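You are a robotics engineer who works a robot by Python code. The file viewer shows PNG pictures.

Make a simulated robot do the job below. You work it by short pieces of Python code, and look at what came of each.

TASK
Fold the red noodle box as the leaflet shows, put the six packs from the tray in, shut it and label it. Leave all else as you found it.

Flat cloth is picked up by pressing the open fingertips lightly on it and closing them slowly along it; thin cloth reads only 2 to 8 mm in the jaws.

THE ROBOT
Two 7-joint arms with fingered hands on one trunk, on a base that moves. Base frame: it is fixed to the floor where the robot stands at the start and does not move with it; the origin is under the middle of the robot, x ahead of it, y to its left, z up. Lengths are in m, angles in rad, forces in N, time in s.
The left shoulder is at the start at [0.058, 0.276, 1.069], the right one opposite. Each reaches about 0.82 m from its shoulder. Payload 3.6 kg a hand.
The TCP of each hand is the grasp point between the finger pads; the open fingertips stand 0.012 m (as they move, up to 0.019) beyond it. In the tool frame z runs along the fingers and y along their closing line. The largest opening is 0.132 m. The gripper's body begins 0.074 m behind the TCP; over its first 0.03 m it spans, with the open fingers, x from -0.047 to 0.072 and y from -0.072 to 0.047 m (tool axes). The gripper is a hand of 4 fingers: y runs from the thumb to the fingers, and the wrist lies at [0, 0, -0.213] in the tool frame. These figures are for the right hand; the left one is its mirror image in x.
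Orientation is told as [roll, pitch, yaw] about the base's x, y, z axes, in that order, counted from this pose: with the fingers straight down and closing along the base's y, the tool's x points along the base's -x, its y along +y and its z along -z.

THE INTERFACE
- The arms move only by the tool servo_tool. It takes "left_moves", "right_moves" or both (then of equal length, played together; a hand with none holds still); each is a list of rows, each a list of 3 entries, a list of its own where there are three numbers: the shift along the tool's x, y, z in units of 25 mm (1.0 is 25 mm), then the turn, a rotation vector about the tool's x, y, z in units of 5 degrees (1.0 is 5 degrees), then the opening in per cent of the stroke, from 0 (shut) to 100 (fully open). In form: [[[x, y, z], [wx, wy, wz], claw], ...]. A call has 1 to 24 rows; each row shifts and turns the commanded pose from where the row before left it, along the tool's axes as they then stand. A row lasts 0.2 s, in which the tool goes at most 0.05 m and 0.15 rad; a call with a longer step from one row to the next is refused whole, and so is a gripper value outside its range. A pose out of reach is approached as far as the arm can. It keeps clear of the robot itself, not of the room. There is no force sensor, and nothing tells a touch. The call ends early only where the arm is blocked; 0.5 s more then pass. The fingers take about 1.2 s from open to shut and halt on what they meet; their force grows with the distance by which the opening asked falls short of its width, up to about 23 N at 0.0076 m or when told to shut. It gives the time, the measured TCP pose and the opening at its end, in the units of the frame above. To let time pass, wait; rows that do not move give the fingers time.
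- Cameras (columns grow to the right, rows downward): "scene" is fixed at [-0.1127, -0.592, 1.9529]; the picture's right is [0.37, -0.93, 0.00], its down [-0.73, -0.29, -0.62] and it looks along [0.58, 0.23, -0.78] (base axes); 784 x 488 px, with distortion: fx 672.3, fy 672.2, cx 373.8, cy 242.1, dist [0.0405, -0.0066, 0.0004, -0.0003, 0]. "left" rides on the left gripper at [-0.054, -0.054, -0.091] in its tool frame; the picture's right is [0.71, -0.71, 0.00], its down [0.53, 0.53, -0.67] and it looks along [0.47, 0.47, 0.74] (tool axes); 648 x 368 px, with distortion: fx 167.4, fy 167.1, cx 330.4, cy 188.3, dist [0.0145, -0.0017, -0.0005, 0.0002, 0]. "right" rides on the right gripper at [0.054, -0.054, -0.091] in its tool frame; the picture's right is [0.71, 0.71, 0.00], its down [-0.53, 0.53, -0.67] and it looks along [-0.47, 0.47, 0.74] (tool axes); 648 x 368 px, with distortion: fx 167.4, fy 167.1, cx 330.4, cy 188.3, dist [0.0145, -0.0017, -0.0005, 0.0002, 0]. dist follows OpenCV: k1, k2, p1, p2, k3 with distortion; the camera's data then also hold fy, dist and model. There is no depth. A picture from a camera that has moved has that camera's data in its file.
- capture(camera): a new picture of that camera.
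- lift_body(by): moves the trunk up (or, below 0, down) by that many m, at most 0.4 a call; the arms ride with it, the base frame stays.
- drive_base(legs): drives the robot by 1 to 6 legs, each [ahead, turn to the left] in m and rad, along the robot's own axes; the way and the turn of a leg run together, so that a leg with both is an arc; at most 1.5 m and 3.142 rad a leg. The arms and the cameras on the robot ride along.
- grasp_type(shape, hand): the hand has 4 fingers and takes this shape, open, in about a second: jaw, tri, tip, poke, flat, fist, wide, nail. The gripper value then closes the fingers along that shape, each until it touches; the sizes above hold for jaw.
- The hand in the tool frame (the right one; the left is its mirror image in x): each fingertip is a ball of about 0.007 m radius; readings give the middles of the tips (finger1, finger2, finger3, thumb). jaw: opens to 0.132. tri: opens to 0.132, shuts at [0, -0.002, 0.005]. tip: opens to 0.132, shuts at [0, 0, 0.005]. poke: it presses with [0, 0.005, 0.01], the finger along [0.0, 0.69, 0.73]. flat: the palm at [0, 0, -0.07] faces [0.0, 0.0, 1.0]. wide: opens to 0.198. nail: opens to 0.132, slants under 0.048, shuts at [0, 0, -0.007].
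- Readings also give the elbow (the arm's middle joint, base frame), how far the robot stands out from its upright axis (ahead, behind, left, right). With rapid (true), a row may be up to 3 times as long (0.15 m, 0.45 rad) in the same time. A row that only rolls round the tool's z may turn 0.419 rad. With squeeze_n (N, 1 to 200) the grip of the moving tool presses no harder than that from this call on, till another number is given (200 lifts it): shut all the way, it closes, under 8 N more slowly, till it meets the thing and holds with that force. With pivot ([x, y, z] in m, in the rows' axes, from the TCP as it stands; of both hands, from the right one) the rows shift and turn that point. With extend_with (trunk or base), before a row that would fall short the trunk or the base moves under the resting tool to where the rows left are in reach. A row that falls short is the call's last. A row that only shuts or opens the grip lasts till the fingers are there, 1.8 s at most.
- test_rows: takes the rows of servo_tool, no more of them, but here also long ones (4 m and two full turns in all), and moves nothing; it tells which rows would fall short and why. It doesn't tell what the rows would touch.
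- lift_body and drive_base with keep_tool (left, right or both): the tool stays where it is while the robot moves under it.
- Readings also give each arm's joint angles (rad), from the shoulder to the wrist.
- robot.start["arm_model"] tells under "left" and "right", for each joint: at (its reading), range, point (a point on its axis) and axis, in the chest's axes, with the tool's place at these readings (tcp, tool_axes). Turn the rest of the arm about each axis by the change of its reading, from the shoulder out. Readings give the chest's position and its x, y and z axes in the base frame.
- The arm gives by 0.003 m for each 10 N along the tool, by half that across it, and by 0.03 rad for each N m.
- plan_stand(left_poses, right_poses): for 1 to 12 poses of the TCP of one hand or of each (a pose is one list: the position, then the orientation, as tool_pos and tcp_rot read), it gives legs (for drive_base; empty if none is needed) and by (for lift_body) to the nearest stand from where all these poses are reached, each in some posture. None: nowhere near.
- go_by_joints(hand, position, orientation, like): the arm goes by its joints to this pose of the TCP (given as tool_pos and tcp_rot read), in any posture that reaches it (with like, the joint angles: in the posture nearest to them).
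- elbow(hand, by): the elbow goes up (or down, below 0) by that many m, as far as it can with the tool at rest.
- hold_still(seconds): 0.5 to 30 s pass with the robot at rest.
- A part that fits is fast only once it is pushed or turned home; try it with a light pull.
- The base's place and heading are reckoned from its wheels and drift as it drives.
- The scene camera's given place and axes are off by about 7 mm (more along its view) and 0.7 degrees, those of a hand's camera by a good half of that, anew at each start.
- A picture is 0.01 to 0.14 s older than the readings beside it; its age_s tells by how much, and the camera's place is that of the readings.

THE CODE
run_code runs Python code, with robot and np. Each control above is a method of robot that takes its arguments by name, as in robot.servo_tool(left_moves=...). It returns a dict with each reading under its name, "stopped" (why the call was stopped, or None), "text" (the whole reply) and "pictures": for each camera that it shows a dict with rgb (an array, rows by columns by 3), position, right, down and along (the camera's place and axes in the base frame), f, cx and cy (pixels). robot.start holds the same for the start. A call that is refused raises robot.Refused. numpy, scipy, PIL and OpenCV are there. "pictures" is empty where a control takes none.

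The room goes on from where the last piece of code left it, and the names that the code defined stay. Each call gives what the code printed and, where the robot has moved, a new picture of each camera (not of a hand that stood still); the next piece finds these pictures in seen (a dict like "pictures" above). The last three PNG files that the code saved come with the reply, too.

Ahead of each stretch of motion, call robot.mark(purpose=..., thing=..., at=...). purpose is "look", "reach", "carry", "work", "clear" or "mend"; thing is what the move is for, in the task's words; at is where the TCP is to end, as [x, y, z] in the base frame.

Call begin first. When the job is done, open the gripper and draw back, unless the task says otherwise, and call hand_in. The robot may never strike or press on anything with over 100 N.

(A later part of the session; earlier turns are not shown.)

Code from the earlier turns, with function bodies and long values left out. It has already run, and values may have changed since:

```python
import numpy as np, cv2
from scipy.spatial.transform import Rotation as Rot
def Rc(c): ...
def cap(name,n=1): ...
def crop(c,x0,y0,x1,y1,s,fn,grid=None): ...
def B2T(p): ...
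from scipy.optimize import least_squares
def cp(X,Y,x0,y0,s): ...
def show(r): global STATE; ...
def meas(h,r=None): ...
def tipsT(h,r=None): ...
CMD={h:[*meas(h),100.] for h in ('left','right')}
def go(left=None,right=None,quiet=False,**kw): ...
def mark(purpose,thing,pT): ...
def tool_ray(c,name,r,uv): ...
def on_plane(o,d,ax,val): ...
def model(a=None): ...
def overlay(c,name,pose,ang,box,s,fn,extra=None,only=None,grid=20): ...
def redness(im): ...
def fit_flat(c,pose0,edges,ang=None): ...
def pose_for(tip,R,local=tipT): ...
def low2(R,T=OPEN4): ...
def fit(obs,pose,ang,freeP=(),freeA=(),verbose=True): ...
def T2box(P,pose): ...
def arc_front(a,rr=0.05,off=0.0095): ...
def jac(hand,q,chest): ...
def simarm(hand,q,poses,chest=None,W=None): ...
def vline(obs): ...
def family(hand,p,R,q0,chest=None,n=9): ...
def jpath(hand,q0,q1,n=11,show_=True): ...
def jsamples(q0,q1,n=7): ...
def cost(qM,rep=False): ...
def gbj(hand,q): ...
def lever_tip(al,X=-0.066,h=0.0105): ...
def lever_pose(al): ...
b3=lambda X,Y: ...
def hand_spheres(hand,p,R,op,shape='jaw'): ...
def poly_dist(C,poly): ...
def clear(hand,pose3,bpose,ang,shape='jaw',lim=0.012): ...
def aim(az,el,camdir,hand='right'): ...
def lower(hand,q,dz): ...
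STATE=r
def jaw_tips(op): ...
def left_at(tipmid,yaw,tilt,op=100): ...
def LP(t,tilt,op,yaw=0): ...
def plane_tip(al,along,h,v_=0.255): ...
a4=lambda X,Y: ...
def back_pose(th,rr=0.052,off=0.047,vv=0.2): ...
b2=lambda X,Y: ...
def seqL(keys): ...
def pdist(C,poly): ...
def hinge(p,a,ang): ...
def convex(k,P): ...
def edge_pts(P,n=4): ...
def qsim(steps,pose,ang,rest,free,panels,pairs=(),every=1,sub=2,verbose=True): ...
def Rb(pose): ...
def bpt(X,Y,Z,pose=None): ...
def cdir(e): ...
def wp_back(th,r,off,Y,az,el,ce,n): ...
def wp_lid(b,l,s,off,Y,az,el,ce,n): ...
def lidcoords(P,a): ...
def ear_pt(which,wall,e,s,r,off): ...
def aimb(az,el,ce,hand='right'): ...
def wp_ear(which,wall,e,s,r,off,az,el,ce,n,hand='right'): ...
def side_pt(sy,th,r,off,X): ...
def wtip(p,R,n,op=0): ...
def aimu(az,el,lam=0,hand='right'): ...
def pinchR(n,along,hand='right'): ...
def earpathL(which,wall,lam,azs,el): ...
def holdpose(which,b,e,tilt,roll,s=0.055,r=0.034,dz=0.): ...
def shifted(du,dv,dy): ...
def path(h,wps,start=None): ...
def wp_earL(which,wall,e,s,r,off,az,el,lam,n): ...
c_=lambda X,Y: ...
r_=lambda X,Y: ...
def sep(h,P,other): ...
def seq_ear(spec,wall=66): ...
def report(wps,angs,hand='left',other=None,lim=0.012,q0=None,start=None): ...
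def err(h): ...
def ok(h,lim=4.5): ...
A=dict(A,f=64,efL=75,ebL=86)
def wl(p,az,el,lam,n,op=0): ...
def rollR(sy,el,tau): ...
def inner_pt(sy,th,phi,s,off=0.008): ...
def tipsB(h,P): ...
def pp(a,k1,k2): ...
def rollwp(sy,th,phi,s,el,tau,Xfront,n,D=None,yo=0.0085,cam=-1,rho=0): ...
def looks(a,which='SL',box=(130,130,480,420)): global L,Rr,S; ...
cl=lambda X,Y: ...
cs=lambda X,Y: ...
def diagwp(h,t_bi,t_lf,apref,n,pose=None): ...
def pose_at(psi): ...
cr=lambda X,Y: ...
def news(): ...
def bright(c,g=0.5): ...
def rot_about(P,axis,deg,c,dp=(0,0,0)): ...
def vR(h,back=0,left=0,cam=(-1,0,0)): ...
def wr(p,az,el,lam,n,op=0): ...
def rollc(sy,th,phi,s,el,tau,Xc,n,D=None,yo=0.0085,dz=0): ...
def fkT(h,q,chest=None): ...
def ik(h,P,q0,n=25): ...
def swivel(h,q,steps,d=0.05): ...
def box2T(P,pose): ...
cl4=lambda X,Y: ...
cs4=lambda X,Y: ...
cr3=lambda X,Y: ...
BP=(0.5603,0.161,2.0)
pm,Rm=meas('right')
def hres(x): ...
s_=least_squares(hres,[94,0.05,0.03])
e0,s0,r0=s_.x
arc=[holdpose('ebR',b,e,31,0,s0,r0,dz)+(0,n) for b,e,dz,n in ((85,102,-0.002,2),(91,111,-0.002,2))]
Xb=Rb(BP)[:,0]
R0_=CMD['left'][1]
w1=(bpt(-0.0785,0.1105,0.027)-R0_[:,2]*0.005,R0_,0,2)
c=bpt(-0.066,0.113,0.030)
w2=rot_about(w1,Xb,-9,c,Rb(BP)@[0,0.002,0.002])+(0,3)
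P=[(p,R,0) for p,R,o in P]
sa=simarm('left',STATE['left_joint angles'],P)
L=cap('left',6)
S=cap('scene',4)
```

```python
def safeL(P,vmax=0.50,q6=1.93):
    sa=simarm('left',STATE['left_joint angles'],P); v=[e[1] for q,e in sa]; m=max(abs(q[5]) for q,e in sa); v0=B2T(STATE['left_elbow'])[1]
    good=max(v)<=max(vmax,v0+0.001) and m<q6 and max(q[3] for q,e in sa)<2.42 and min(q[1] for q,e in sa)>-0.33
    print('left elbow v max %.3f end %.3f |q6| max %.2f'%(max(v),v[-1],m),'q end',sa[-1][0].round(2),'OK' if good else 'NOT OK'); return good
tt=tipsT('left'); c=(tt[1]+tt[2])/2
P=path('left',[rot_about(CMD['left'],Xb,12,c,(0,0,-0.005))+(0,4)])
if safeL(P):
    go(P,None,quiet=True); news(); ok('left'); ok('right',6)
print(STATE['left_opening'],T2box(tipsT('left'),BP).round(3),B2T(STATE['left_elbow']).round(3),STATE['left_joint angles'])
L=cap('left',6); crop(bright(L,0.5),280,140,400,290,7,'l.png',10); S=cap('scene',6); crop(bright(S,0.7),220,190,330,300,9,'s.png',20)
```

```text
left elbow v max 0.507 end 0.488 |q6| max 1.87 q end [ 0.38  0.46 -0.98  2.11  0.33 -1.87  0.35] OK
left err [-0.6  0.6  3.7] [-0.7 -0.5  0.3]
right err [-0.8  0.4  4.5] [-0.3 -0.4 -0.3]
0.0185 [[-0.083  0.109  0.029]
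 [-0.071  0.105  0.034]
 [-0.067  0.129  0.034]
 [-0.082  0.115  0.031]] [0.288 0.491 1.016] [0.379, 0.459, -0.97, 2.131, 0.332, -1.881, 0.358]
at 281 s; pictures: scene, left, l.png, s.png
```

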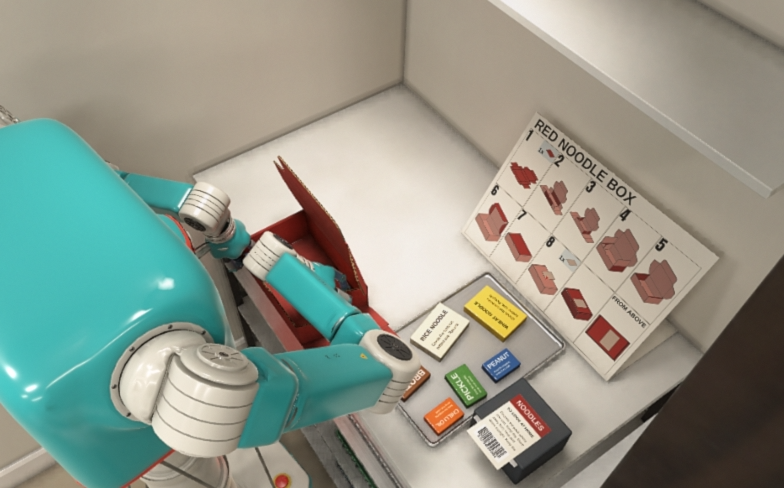

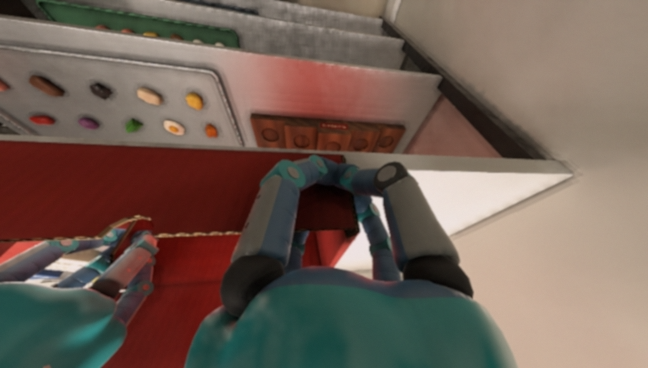

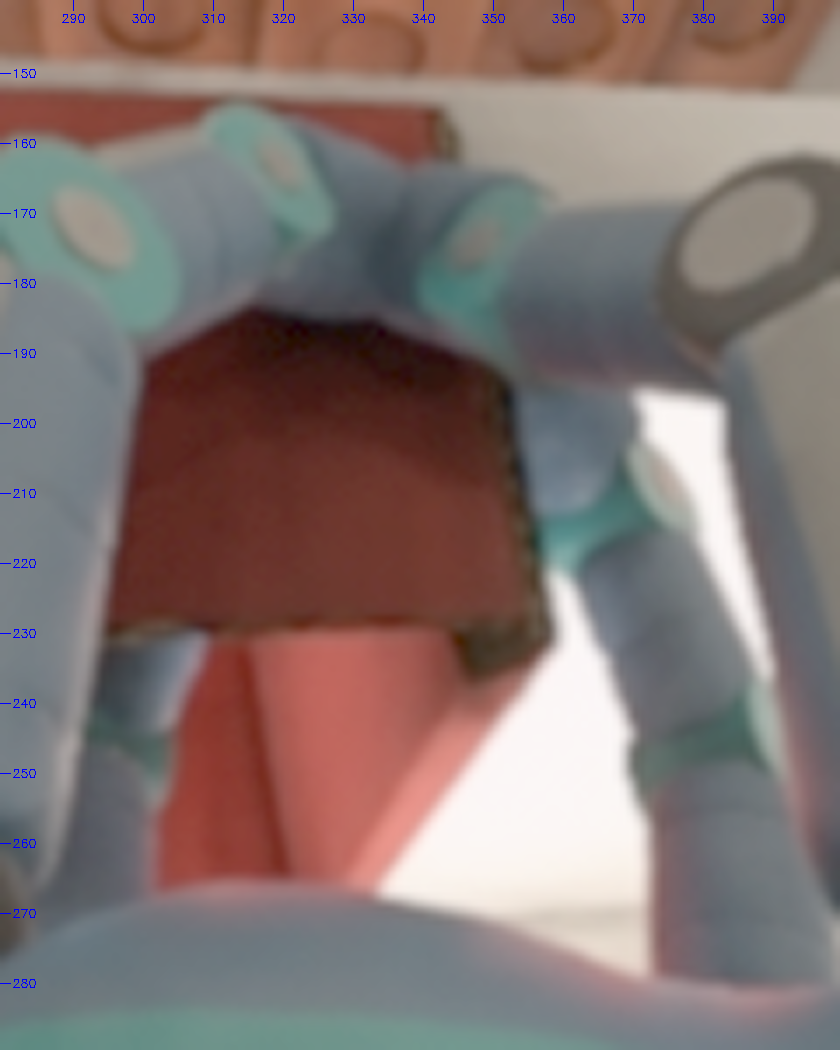

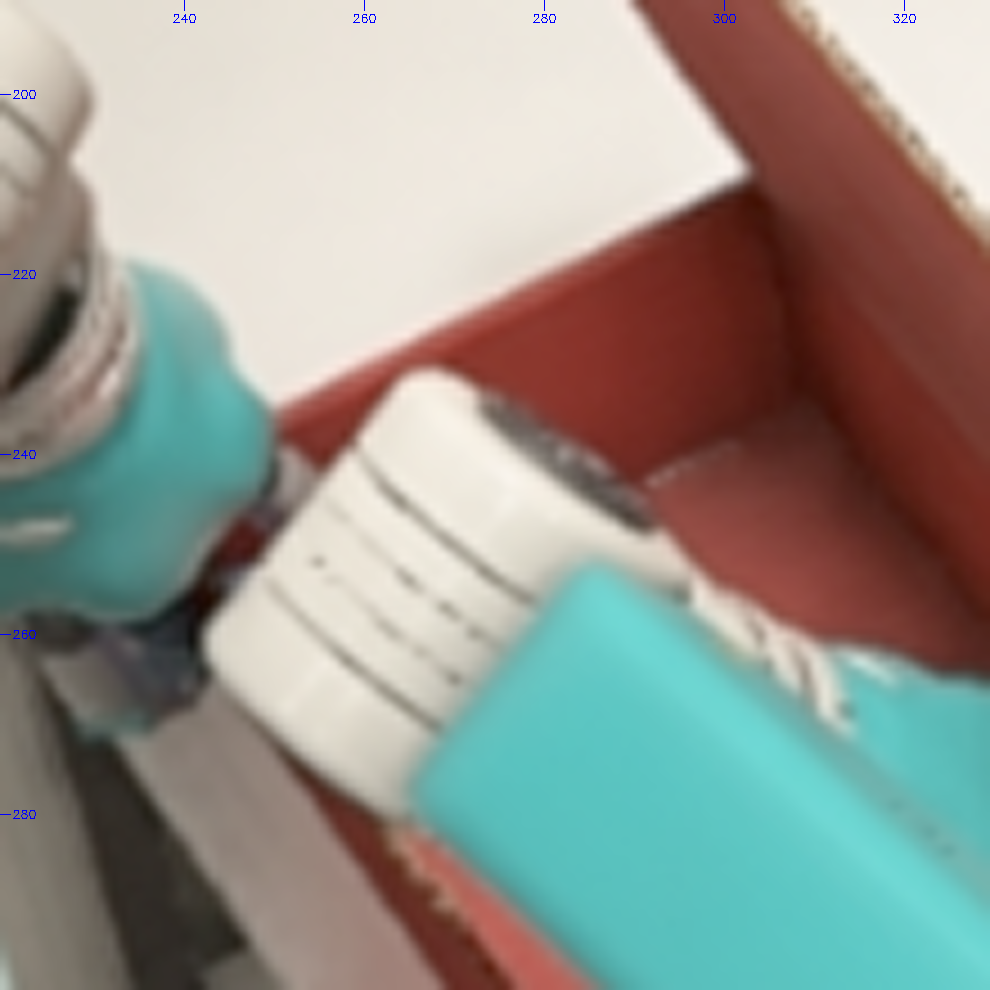

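```python
mark('mend','left inner wall of the box',CMD['left'][0])
r=robot.lift_body(by=0.07,keep_tool='both'); show(r); print(err('left'),err('right'))
S=cap('scene',4); L=cap('left',4); Rr=cap('right',4)
crop(S,190,130,430,370,4,'s.png',20); crop(L,100,100,420,300,4,'l.png',20)
```

```text
left p [0.4764 0.2714 0.8742] z [ 0.22  0.12 -0.97] y [ 0.77 -0.62  0.1 ] open 0.0185 elb [0.273 0.49  1.077] q [ 0.32  0.46 -1.04  1.95  0.25 -1.67  0.34]
right p [0.5919 0.0684 0.8771] z [ 0.53 -0.18 -0.83] y [-0.3   0.87 -0.39] open 0.0052 elb [ 0.485 -0.171  1.128] q [ 0.76  0.22 -1.44  1.54  0.23 -1.65 -0.3 ]
chest [0.193 0.08  1.344] t 282.5
(array([-0.4236905 ,  0.69380826,  3.53566798]), array([-0.57209551, -0.53868247,  0.35433437])) (array([-0.73440196,  0.2878953 ,  4.41966478]), array([-0.29116171, -0.42375221, -0.30646086]))
at 282 s; pictures: scene, s.png, l.png
```

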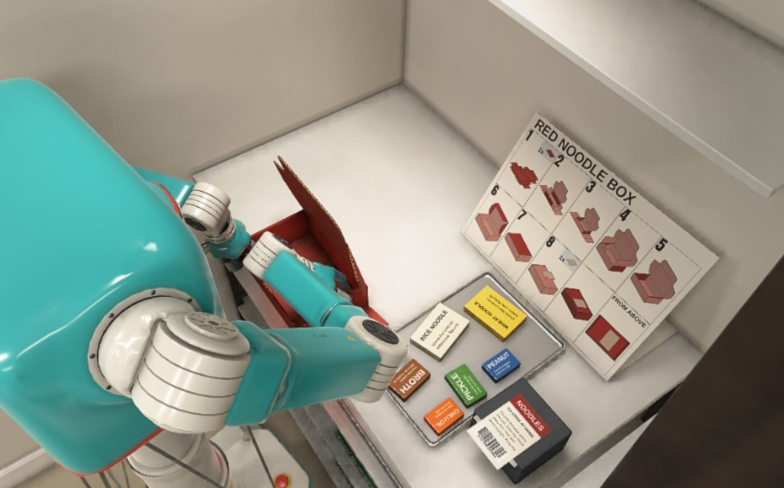

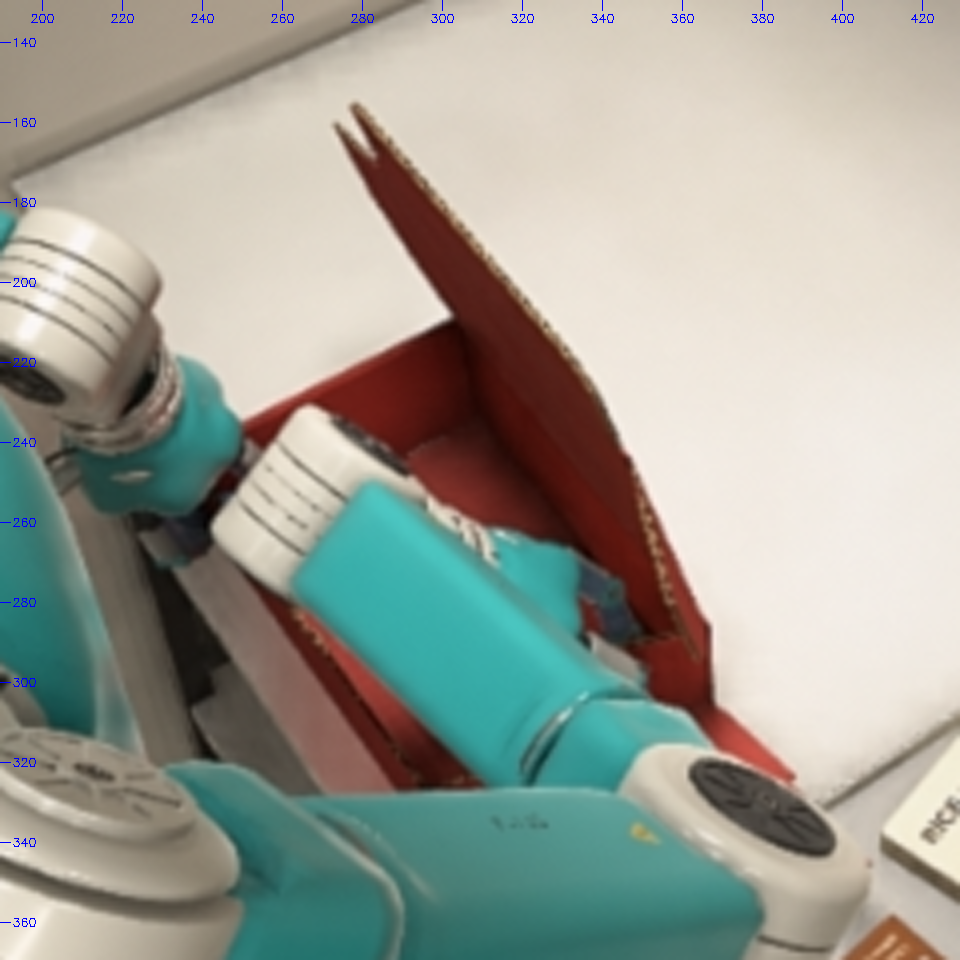

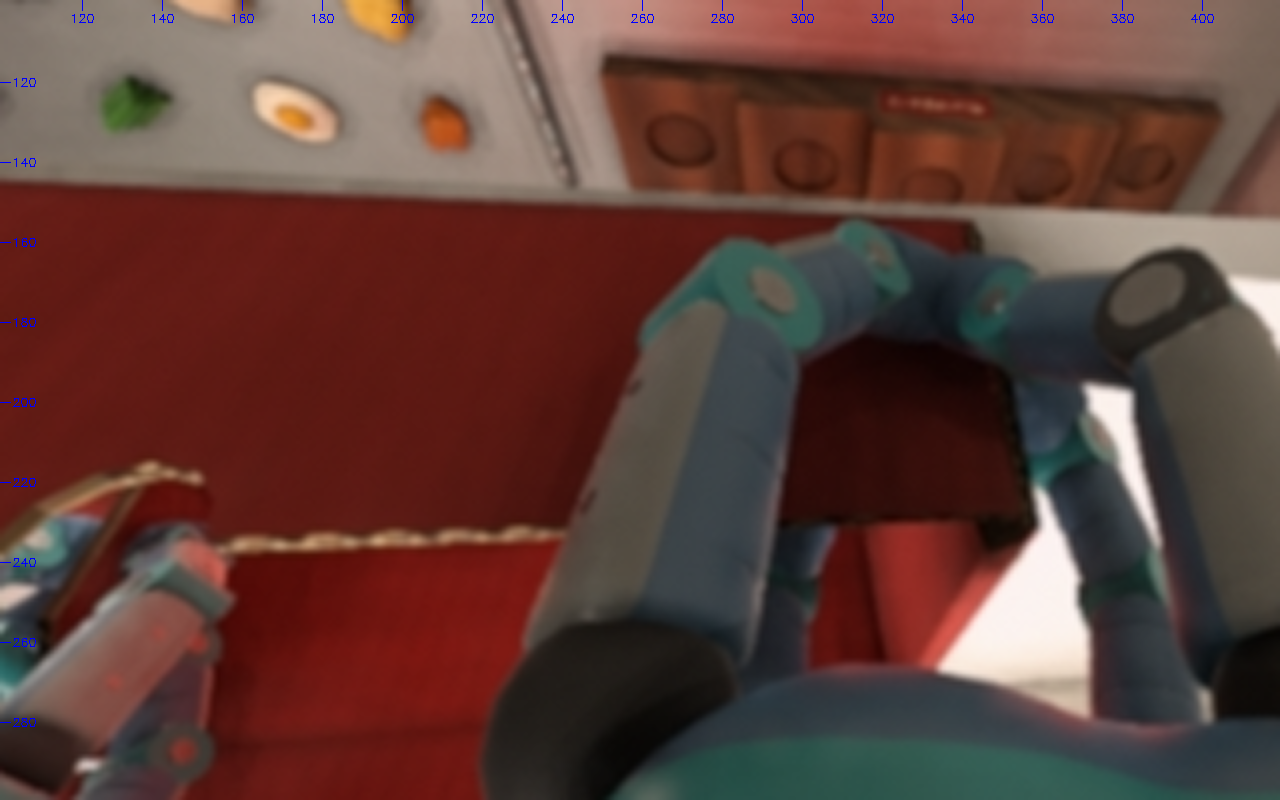

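```python
cs4=lambda X,Y:cp(X,Y,190,130,4)
obs=[(L,'left','f',6,cl4(970,224)),(L,'left','f',('e',6),cl4(20,184)),(L,'left','f',('e',6),cl4(600,207)),(L,'left','f',('e',4),cl4(300,543)),(L,'left','f',('e',4),cl4(900,521)),(L,'left','oL',1,cl4(1032,528)),
     (S,'scene','oL',2,cs4(453,318)),(S,'scene','base',1,cs4(716,708)),(S,'scene','oR',2,cs4(796,776)),(S,'scene','b',2,cs4(709,624)),(S,'scene','f',('e',1),cs4(400,758)),(S,'scene','dL',4,cs4(335,122))]
p5,a5=fit(obs,list(BP)+[0,0],dict(A,oL=90,iL=178,b=90),(0,1,2),('f','b','oL','oR','l'))
BP=tuple(p5[:3]); print(T2box(tipsT('left'),BP).round(3))
go(path('left',[(None,None,36,1),(CMD['left'][0]+[0,0,0.003],None,36,2)]),None,quiet=True); news(); ok('left'); ok('right',6); print(T2box(tipsT('left'),BP).round(3))
L=cap('left',6); crop(bright(L,0.5),280,140,400,290,7,'l.png',10); S=cap('scene',6); crop(bright(S,0.7),220,190,330,300,9,'s.png',20)
```

```text
pose [ 0.5594  0.1604 -2.9072  0.      0.    ] {'f': 91.5, 'b': -50.9, 'oL': 86.1, 'oR': 26.0, 'l': 159.8} res 54.8
[[-0.091  0.103  0.029]
 [-0.079  0.1    0.035]
 [-0.076  0.124  0.034]
 [-0.091  0.109  0.031]]
left err [-1.2  0.9  0.8] [-0.3 -0.2  0.2]
right err [-0.7  0.3  4.5] [-0.2 -0.2 -0.4]
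[[-0.105  0.083  0.021]
 [-0.054  0.083  0.031]
 [-0.071  0.132  0.034]
 [-0.112  0.125  0.024]]
at 285 s; pictures: scene, left, l.png, s.png
```

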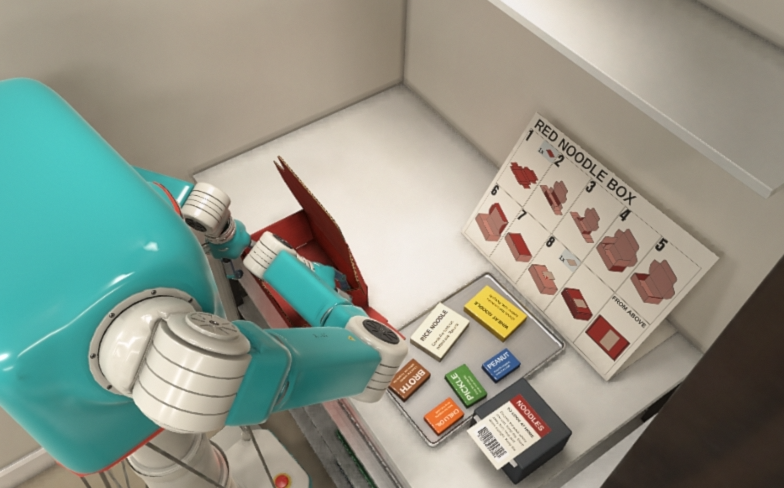

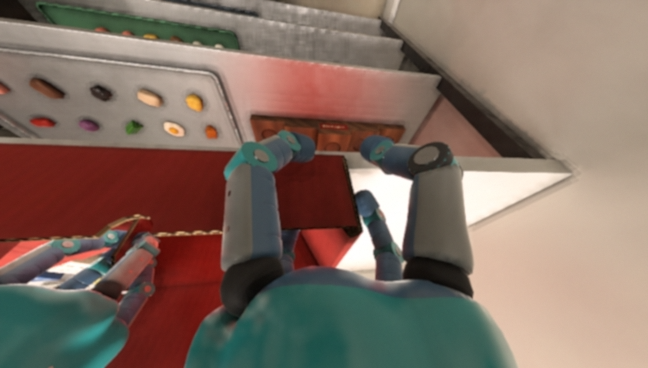

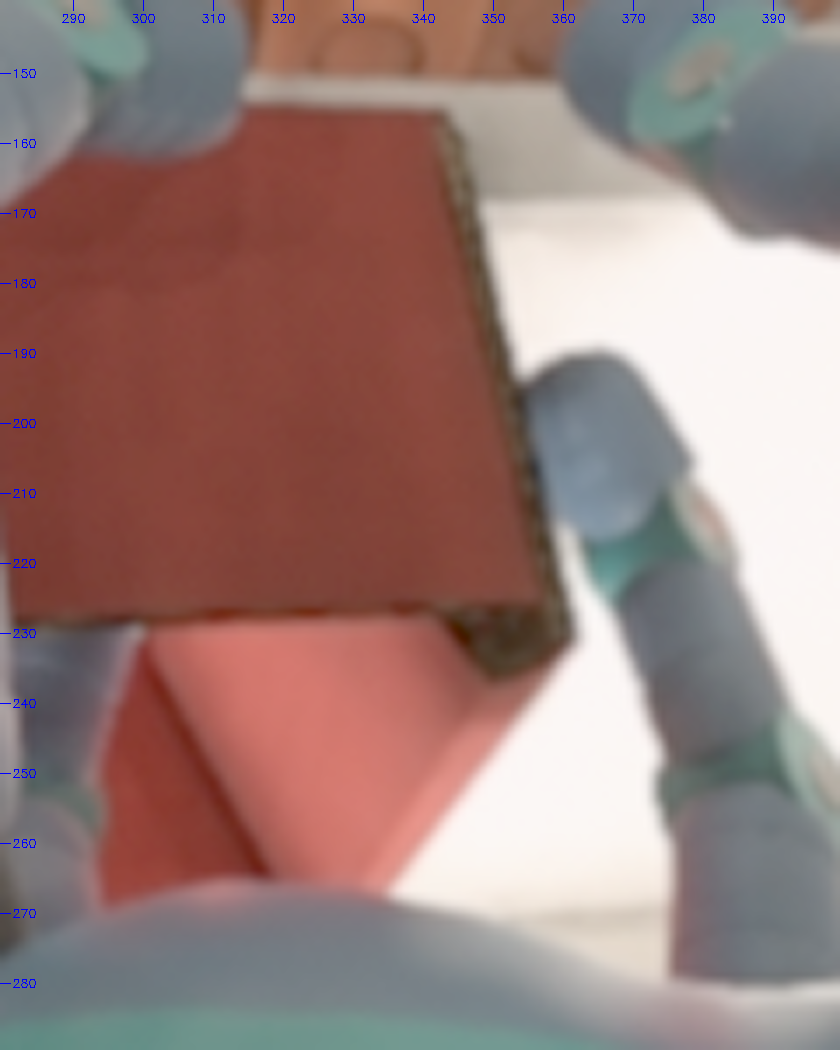

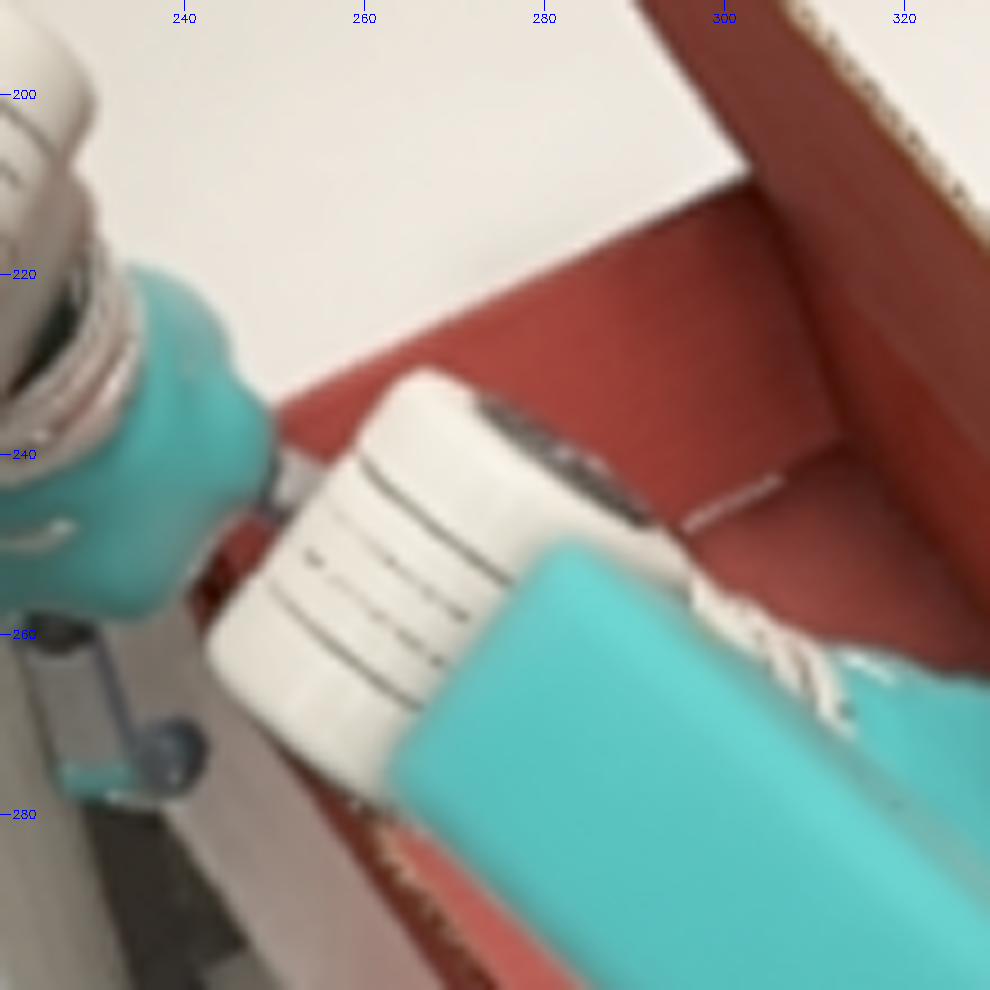

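```python
BP=(0.5603,0.161,2.0)
obs[9]=(obs[9][0],'scene','b',1,obs[9][4])
p5,a5=fit(obs,list(BP)+[0,0],dict(A,oL=90,iL=178,b=90),(0,1,2),('f','b','oL','oR','l'))
BP=tuple(p5[:3]); A.update(f=89,b=90,l=17,oL=88,iL=160,ebR=112); print(T2box(tipsT('left'),BP).round(3),STATE['left_fingertips'])
U1=[rollwp(1,90,138,0.044,84,9,-0.092,3),rollwp(1,90,112,0.040,74,4,-0.092,3),rollc(1,90,86,0.036,62,0,-0.064,3)]
U2=[rollc(1,90,86,0.036,62,2,-0.018,4)]
U3=[rollc(1,90,112,0.042,74,4,-0.018,3),rollc(1,90,138,0.046,84,5,-0.018,3),rollc(1,90,158,0.046,90,5,-0.018,3)]
for w in U1+U2+U3: print(round(w[2]),tipsB('left',w).round(3).tolist(),{k:v for k,v in clear('left',w[:3],BP,A,lim=0.015).items() if k not in('oL','iL','efL','ebL')},sep('left',w[:3],CMD['right']))
for q,e in swivel('left',STATE['left_joint angles'],12,0.1)[1::2]:
    sa=simarm('left',q,path('left',U1+U2+U3)); print(e.round(3),q.round(2),'-> vmax %.3f q6 %.2f q2min %.2f'%(max(x[1][1] for x in sa),min(x[0][5] for x in sa),min(x[0][1] for x in sa)))
```

```text
pose [ 0.5608  0.1663 -0.4355  0.      0.    ] {'f': 90.7, 'b': 91.1, 'oL': 90.0, 'oR': 15.6, 'l': 13.8} res 1.8
[[-0.102  0.082  0.021]
 [-0.052  0.08   0.031]
 [-0.066  0.128  0.034]
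 [-0.108  0.124  0.024]] [[-0.0302, 0.0004, 0.0048], [0.0002, 0.0418, 0.0056], [0.0304, 0.0005, 0.0049], [-0.0004, -0.0298, 0.0053]]
43 [[-0.092, 0.074, 0.035], [-0.042, 0.075, 0.043], [-0.042, 0.125, 0.038], [-0.092, 0.124, 0.03]] {'f': 'f1 5'} 0.079
50 [[-0.092, 0.069, 0.06], [-0.036, 0.071, 0.064], [-0.036, 0.124, 0.049], [-0.092, 0.123, 0.045]] {'f': 'f1 4'} 0.093
48 [[-0.091, 0.076, 0.083], [-0.037, 0.076, 0.083], [-0.037, 0.124, 0.058], [-0.091, 0.125, 0.058]] {'f': 'f4 8'} 0.105
48 [[-0.045, 0.076, 0.083], [0.009, 0.077, 0.085], [0.009, 0.125, 0.059], [-0.045, 0.125, 0.058]] {} 0.107
52 [[-0.047, 0.069, 0.063], [0.011, 0.07, 0.067], [0.011, 0.126, 0.051], [-0.047, 0.125, 0.047]] {} 0.099
45 [[-0.044, 0.073, 0.041], [0.008, 0.074, 0.046], [0.008, 0.125, 0.041], [-0.044, 0.125, 0.036]] {'t': 'wrist 5'} 0.085
32 [[-0.038, 0.085, 0.03], [0.002, 0.085, 0.033], [0.002, 0.125, 0.033], [-0.038, 0.125, 0.03]] {'f': 'f1 14', 't': 'wrist 1'} 0.067
[0.249 0.47  1.062] [ 0.24  0.39 -0.95  1.94  0.17 -1.7   0.23] -> vmax 0.514 q6 -1.65 q2min 0.39
[0.228 0.45  1.05 ] [ 0.16  0.33 -0.86  1.94  0.09 -1.71  0.11] -> vmax 0.486 q6 -1.67 q2min 0.32
[0.208 0.426 1.041] [ 0.08  0.25 -0.78  1.94  0.   -1.72 -0.01] -> vmax 0.454 q6 -1.70 q2min 0.24
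[0.19  0.4   1.036] [ 0.01  0.17 -0.7   1.93 -0.09 -1.71 -0.13] -> vmax 0.421 q6 -1.76 q2min 0.15
[0.174 0.372 1.033] [-0.05  0.08 -0.62  1.93 -0.17 -1.7  -0.24] -> vmax 0.388 q6 -1.83 q2min 0.06
[0.161 0.342 1.033] [-0.11 -0.01 -0.55  1.93 -0.26 -1.67 -0.36] -> vmax 0.359 q6 -1.90 q2min -0.04
at 285 s; pictures: none, as the robot has not moved
```

```python
A['oR']=15.6; A['l']=14; A['b']=91
U3=[rollc(1,90,112,0.042,74,5,-0.018,3),rollc(1,90,138,0.046,83,8,-0.018,3),rollc(1,90,158,0.046,88,9,-0.018,3)]
mark('mend','left inner wall of the box',U2[-1][0])
r=robot.elbow(hand='left',by=-0.036); STATE=r; print(B2T(r['left_elbow']).round(3),r.get('stopped'))
P=path('left',U1+U2)
if safeL(path('left',U1+U2+U3),0.475):
    go(path('left',U1),None,quiet=True); news()
    if ok('left') and ok('right',6):
        print(T2box(tipsT('left'),BP).round(3),B2T(STATE['left_elbow']).round(3))
        looks(dict(A,iL=86),'SL')
```

```text
[0.212 0.436 1.048] None
left elbow v max 0.467 end 0.444 |q6| max 1.68 q end [ 0.29  0.29 -0.68  1.74  0.34 -1.61 -0.15] OK
left err [-0.9  2.7 -0. ] [ 0.  -0.2  0.1]
right err [-0.7  0.3  4.4] [-0.1 -0.3 -0.3]
[[-0.092  0.079  0.082]
 [-0.038  0.079  0.083]
 [-0.037  0.128  0.057]
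 [-0.092  0.126  0.057]] [0.229 0.464 1.06 ]
at 288 s; pictures: scene, left, s.png, l.png
```

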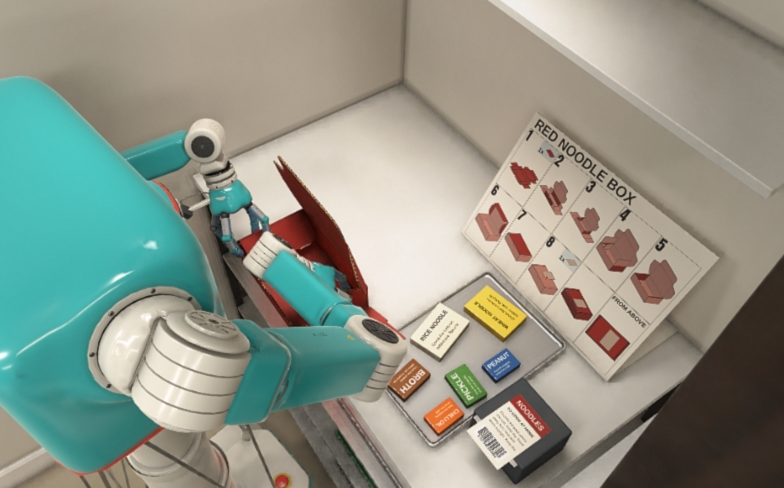

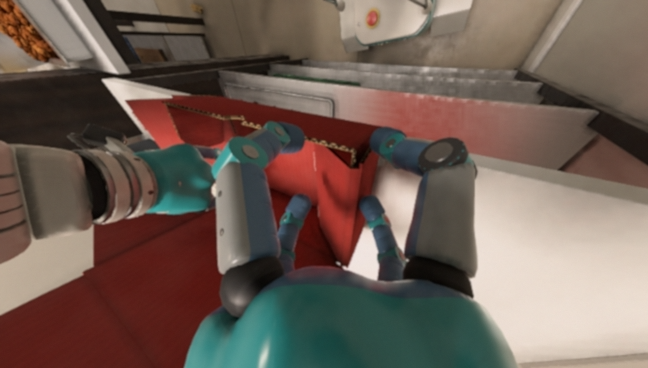

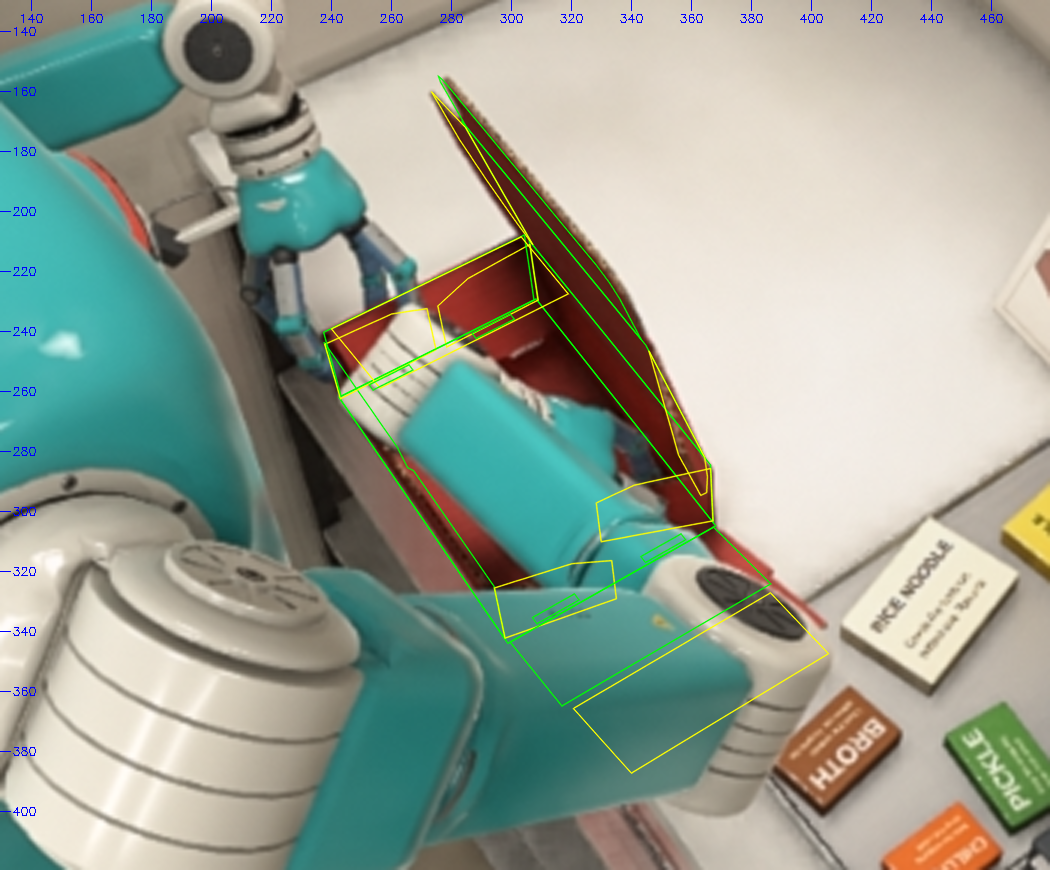

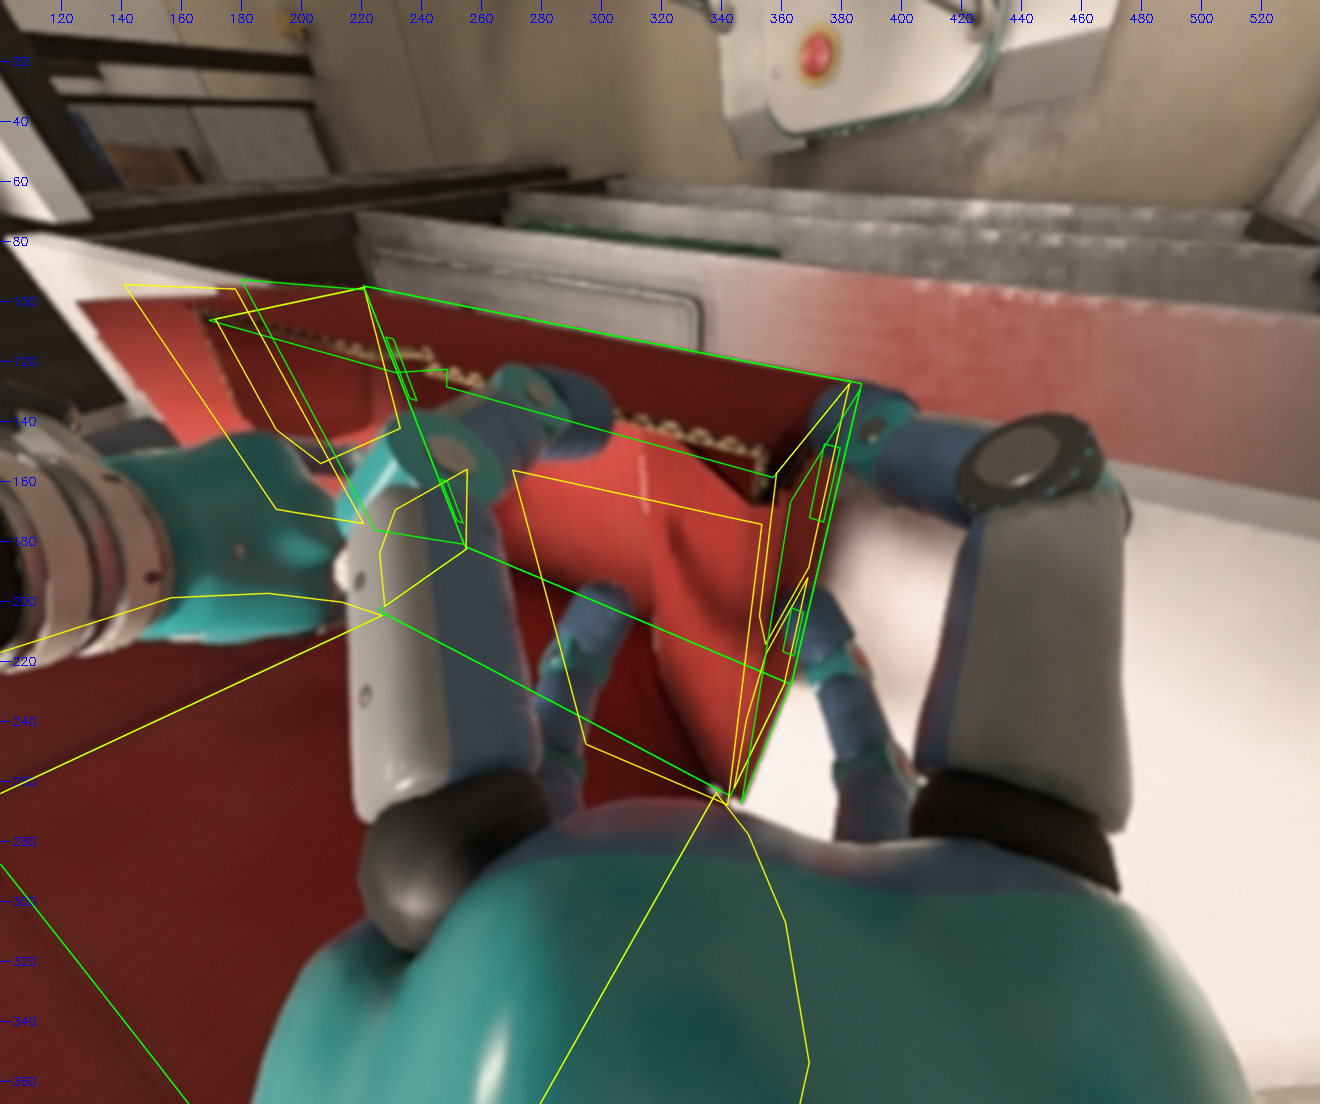

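```python
def wc(sy,c,el,tau,op,n):
    h='left' if sy>0 else 'right'; a,xp,o=rollR(sy,el,tau); R=pinchR(-xp,a,h); return (bpt(*c)-R[:,2]*0.005,R,float(op),n)
A.update(iL=140,f=85,oL=88)
V1=[wc(1,(-0.056,0.106,0.080),68,3,54,2),wc(1,(-0.022,0.103,0.070),80,7,54,2),wc(1,(-0.018,0.099,0.032),91,9,51,3)]
P=path('left',V1)
for p in P: print(tipsB('left',p).round(3).tolist(),clear('left',p,BP,A,lim=0.01),sep('left',p,CMD['right']))
if safeL(P,0.475):
    mark('reach','left inner wall of the box',V1[-1][0])
    go(P,None,quiet=True); ok('left'); ok('right',6)
    looks(dict(A,iL=145),'SL'); print(T2box(tipsT('left'),BP).round(3))
```

```text
[[-0.089, 0.077, 0.087], [-0.031, 0.077, 0.088], [-0.031, 0.13, 0.064], [-0.089, 0.129, 0.062]] {'f': 'f4 8', 'efL': 'f3 8', 'oL': 'f3 3', 'iL': 'f3 10'} 0.104
[[-0.086, 0.077, 0.09], [-0.026, 0.079, 0.093], [-0.026, 0.135, 0.07], [-0.086, 0.133, 0.067]] {'oL': 'f3 8'} 0.102
[[-0.069, 0.075, 0.081], [-0.009, 0.076, 0.086], [-0.009, 0.134, 0.069], [-0.069, 0.133, 0.064]] {'oL': 'f4 6'} 0.097
[[-0.052, 0.073, 0.072], [0.008, 0.074, 0.079], [0.008, 0.133, 0.068], [-0.052, 0.132, 0.061]] {'oL': 'f4 5'} 0.089
[[-0.05, 0.072, 0.057], [0.009, 0.073, 0.065], [0.009, 0.132, 0.058], [-0.05, 0.131, 0.05]] {'efL': 'f4 9', 'oL': 'f4 4'} 0.084
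[[-0.048, 0.071, 0.042], [0.01, 0.071, 0.05], [0.01, 0.13, 0.048], [-0.048, 0.129, 0.039]] {'efL': 'f4 8', 'ebL': 'f3 8', 'oL': 'f4 3', 'iL': 'f1 3'} 0.072
[[-0.046, 0.07, 0.027], [0.01, 0.07, 0.036], [0.01, 0.128, 0.037], [-0.046, 0.128, 0.028]] {'efL': 'f4 7', 'ebL': 'f3 6', 'oL': 'f3 2', 'iL': 'f1 -6'} 0.054
left elbow v max 0.466 end 0.436 |q6| max 1.67 q end [ 0.31  0.26 -0.72  1.72  0.29 -1.64 -0.12] OK
left err [-0.3 -0.8 -0.2] [-0.3 -0.   0.1]
right err [-0.7  0.3  4.4] [-0.2 -0.3 -0.3]
[[-0.046  0.07   0.027]
 [ 0.01   0.07   0.036]
 [ 0.009  0.127  0.037]
 [-0.047  0.127  0.028]]
at 290 s; pictures: scene, left, s.png, l.png
```

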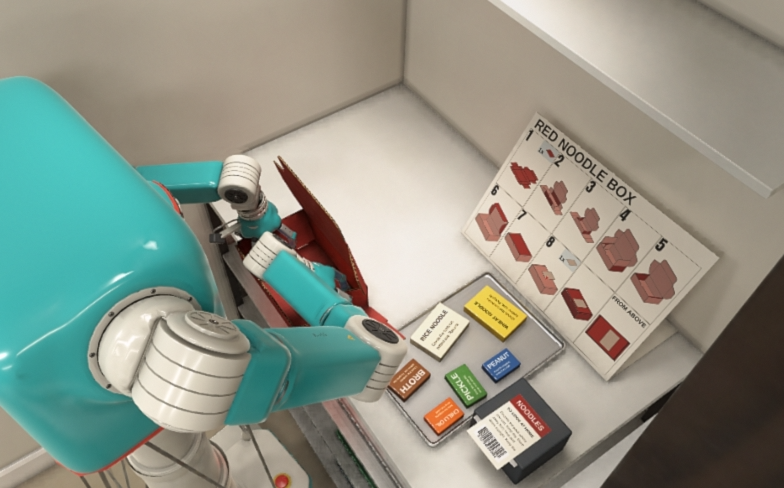

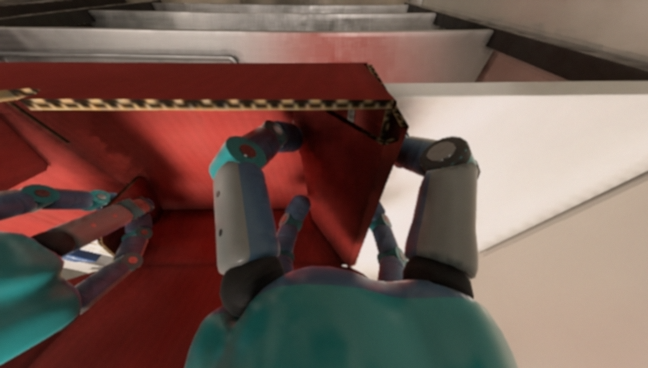

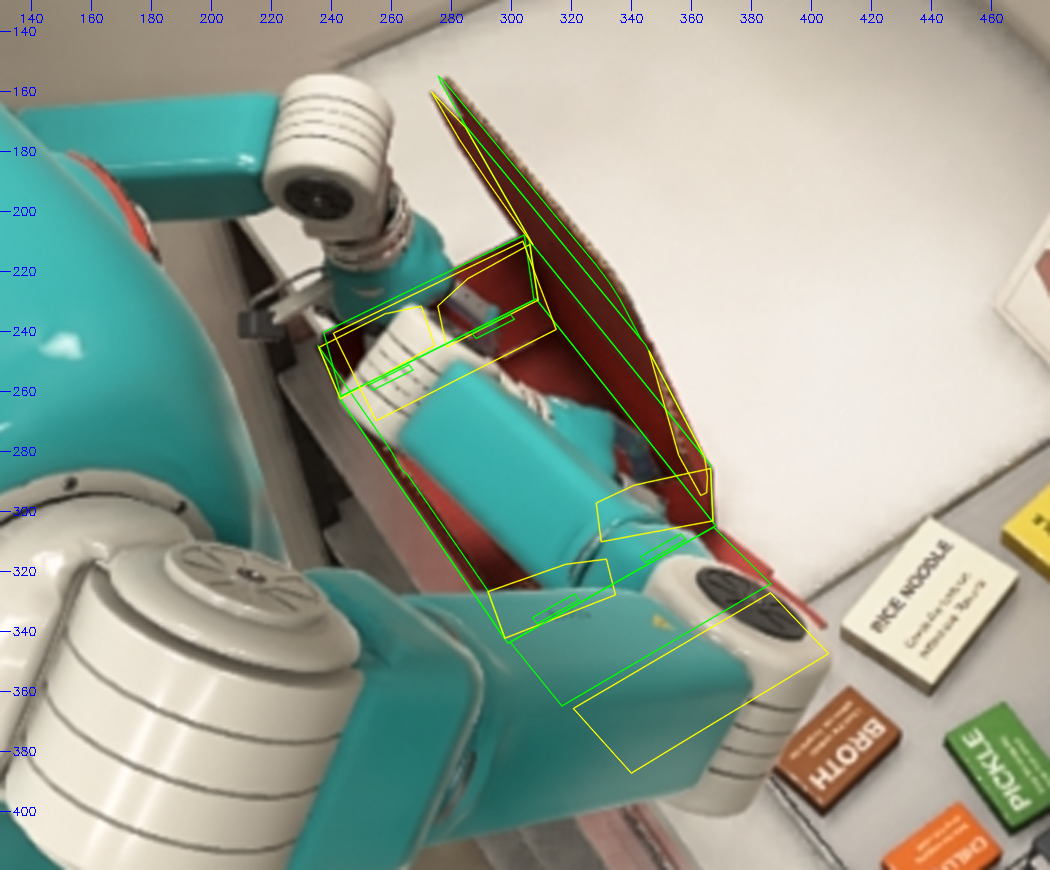

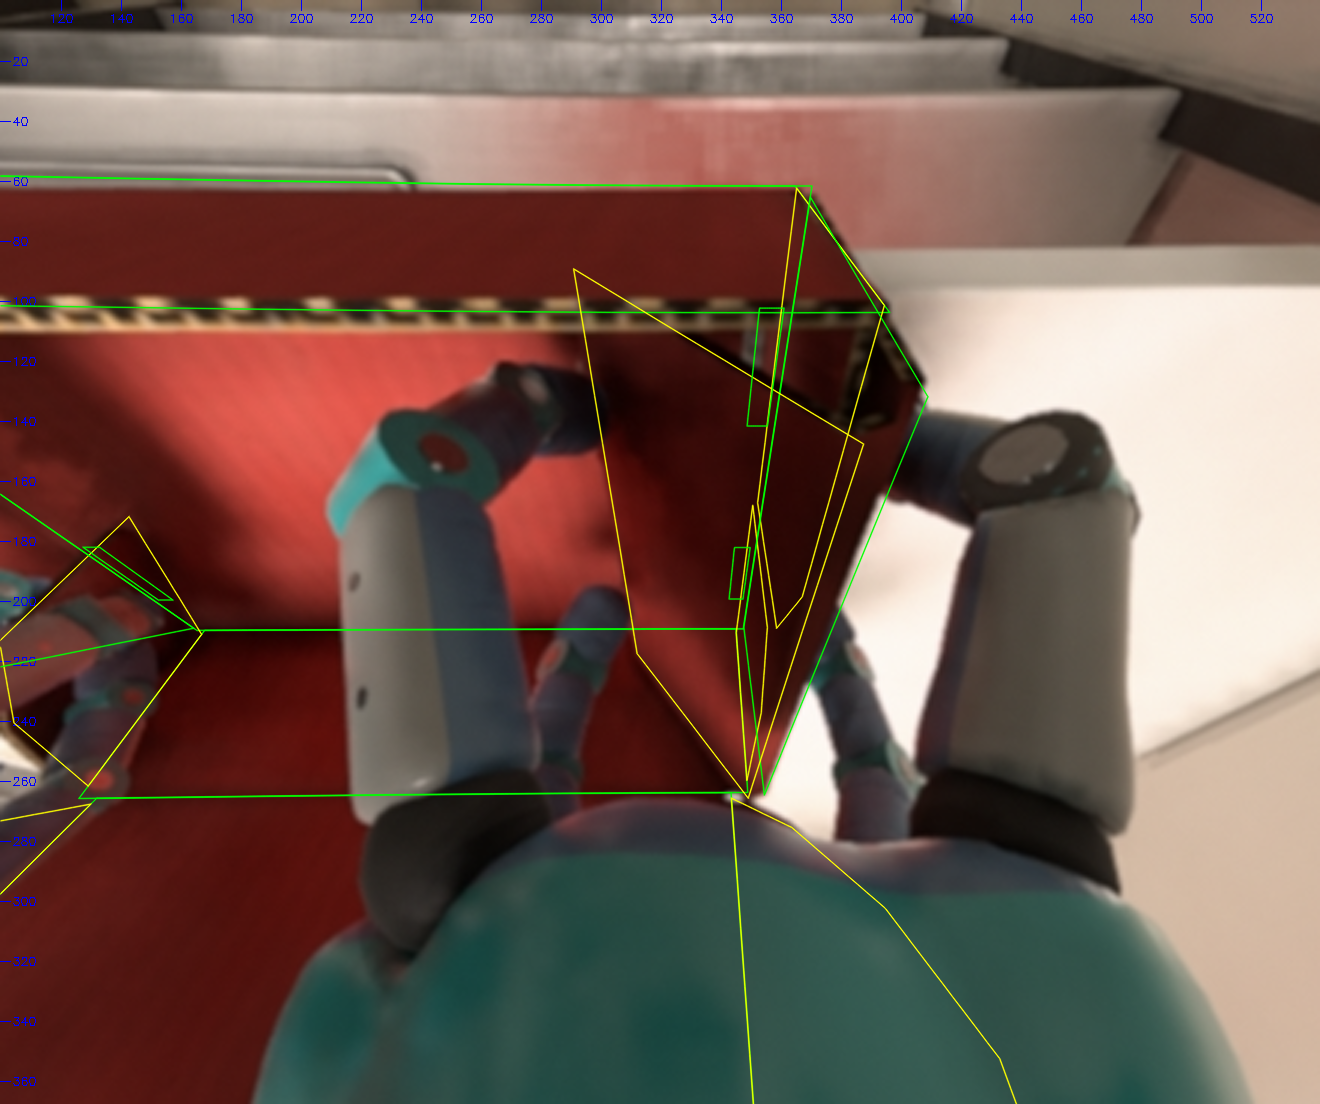

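```python
V2=[wc(1,(-0.018,0.1045,0.030),92,9,35,1),wc(1,(-0.018,0.1095,0.029),91,9,20,1),wc(1,(-0.018,0.1125,0.030),88,9,0,1),wc(1,(-0.018,0.1128,0.0315),84,9,0,3)]
P=path('left',V2)+[V2[-1][:3]]*2
if safeL(P,0.475):
    mark('work','left inner wall of the box',V2[-1][0])
    go(P,None,quiet=True); news(); ok('left'); ok('right',6)
print(STATE['left_opening'],T2box(tipsT('left'),BP).round(4),STATE['left_fingertips'])
L=cap('left',6); crop(bright(L,0.5),280,60,430,280,5,'l.png',10); S=cap('scene',6); crop(bright(S,0.7),220,190,330,300,9,'s.png',20)
```

```text
left elbow v max 0.455 end 0.455 |q6| max 1.64 q end [ 0.26  0.32 -0.64  1.75  0.42 -1.56 -0.19] OK
left err [-1.8  0.7 -0.2] [ 0.2 -0.   0. ]
right err [-0.7  0.3  4.8] [-0.1 -0.4 -0.4]
0.0252 [[-0.0359  0.0978  0.0348]
 [-0.0051  0.0997  0.0378]
 [-0.0155  0.1192  0.0362]
 [-0.0241  0.117   0.0345]] [[-0.0224, 0.0002, 0.0006], [0.0006, 0.021, 0.0023], [0.0072, -0.0001, 0.0003], [-0.0004, -0.0048, 0.0008]]
at 292 s; pictures: scene, left, l.png, s.png
```

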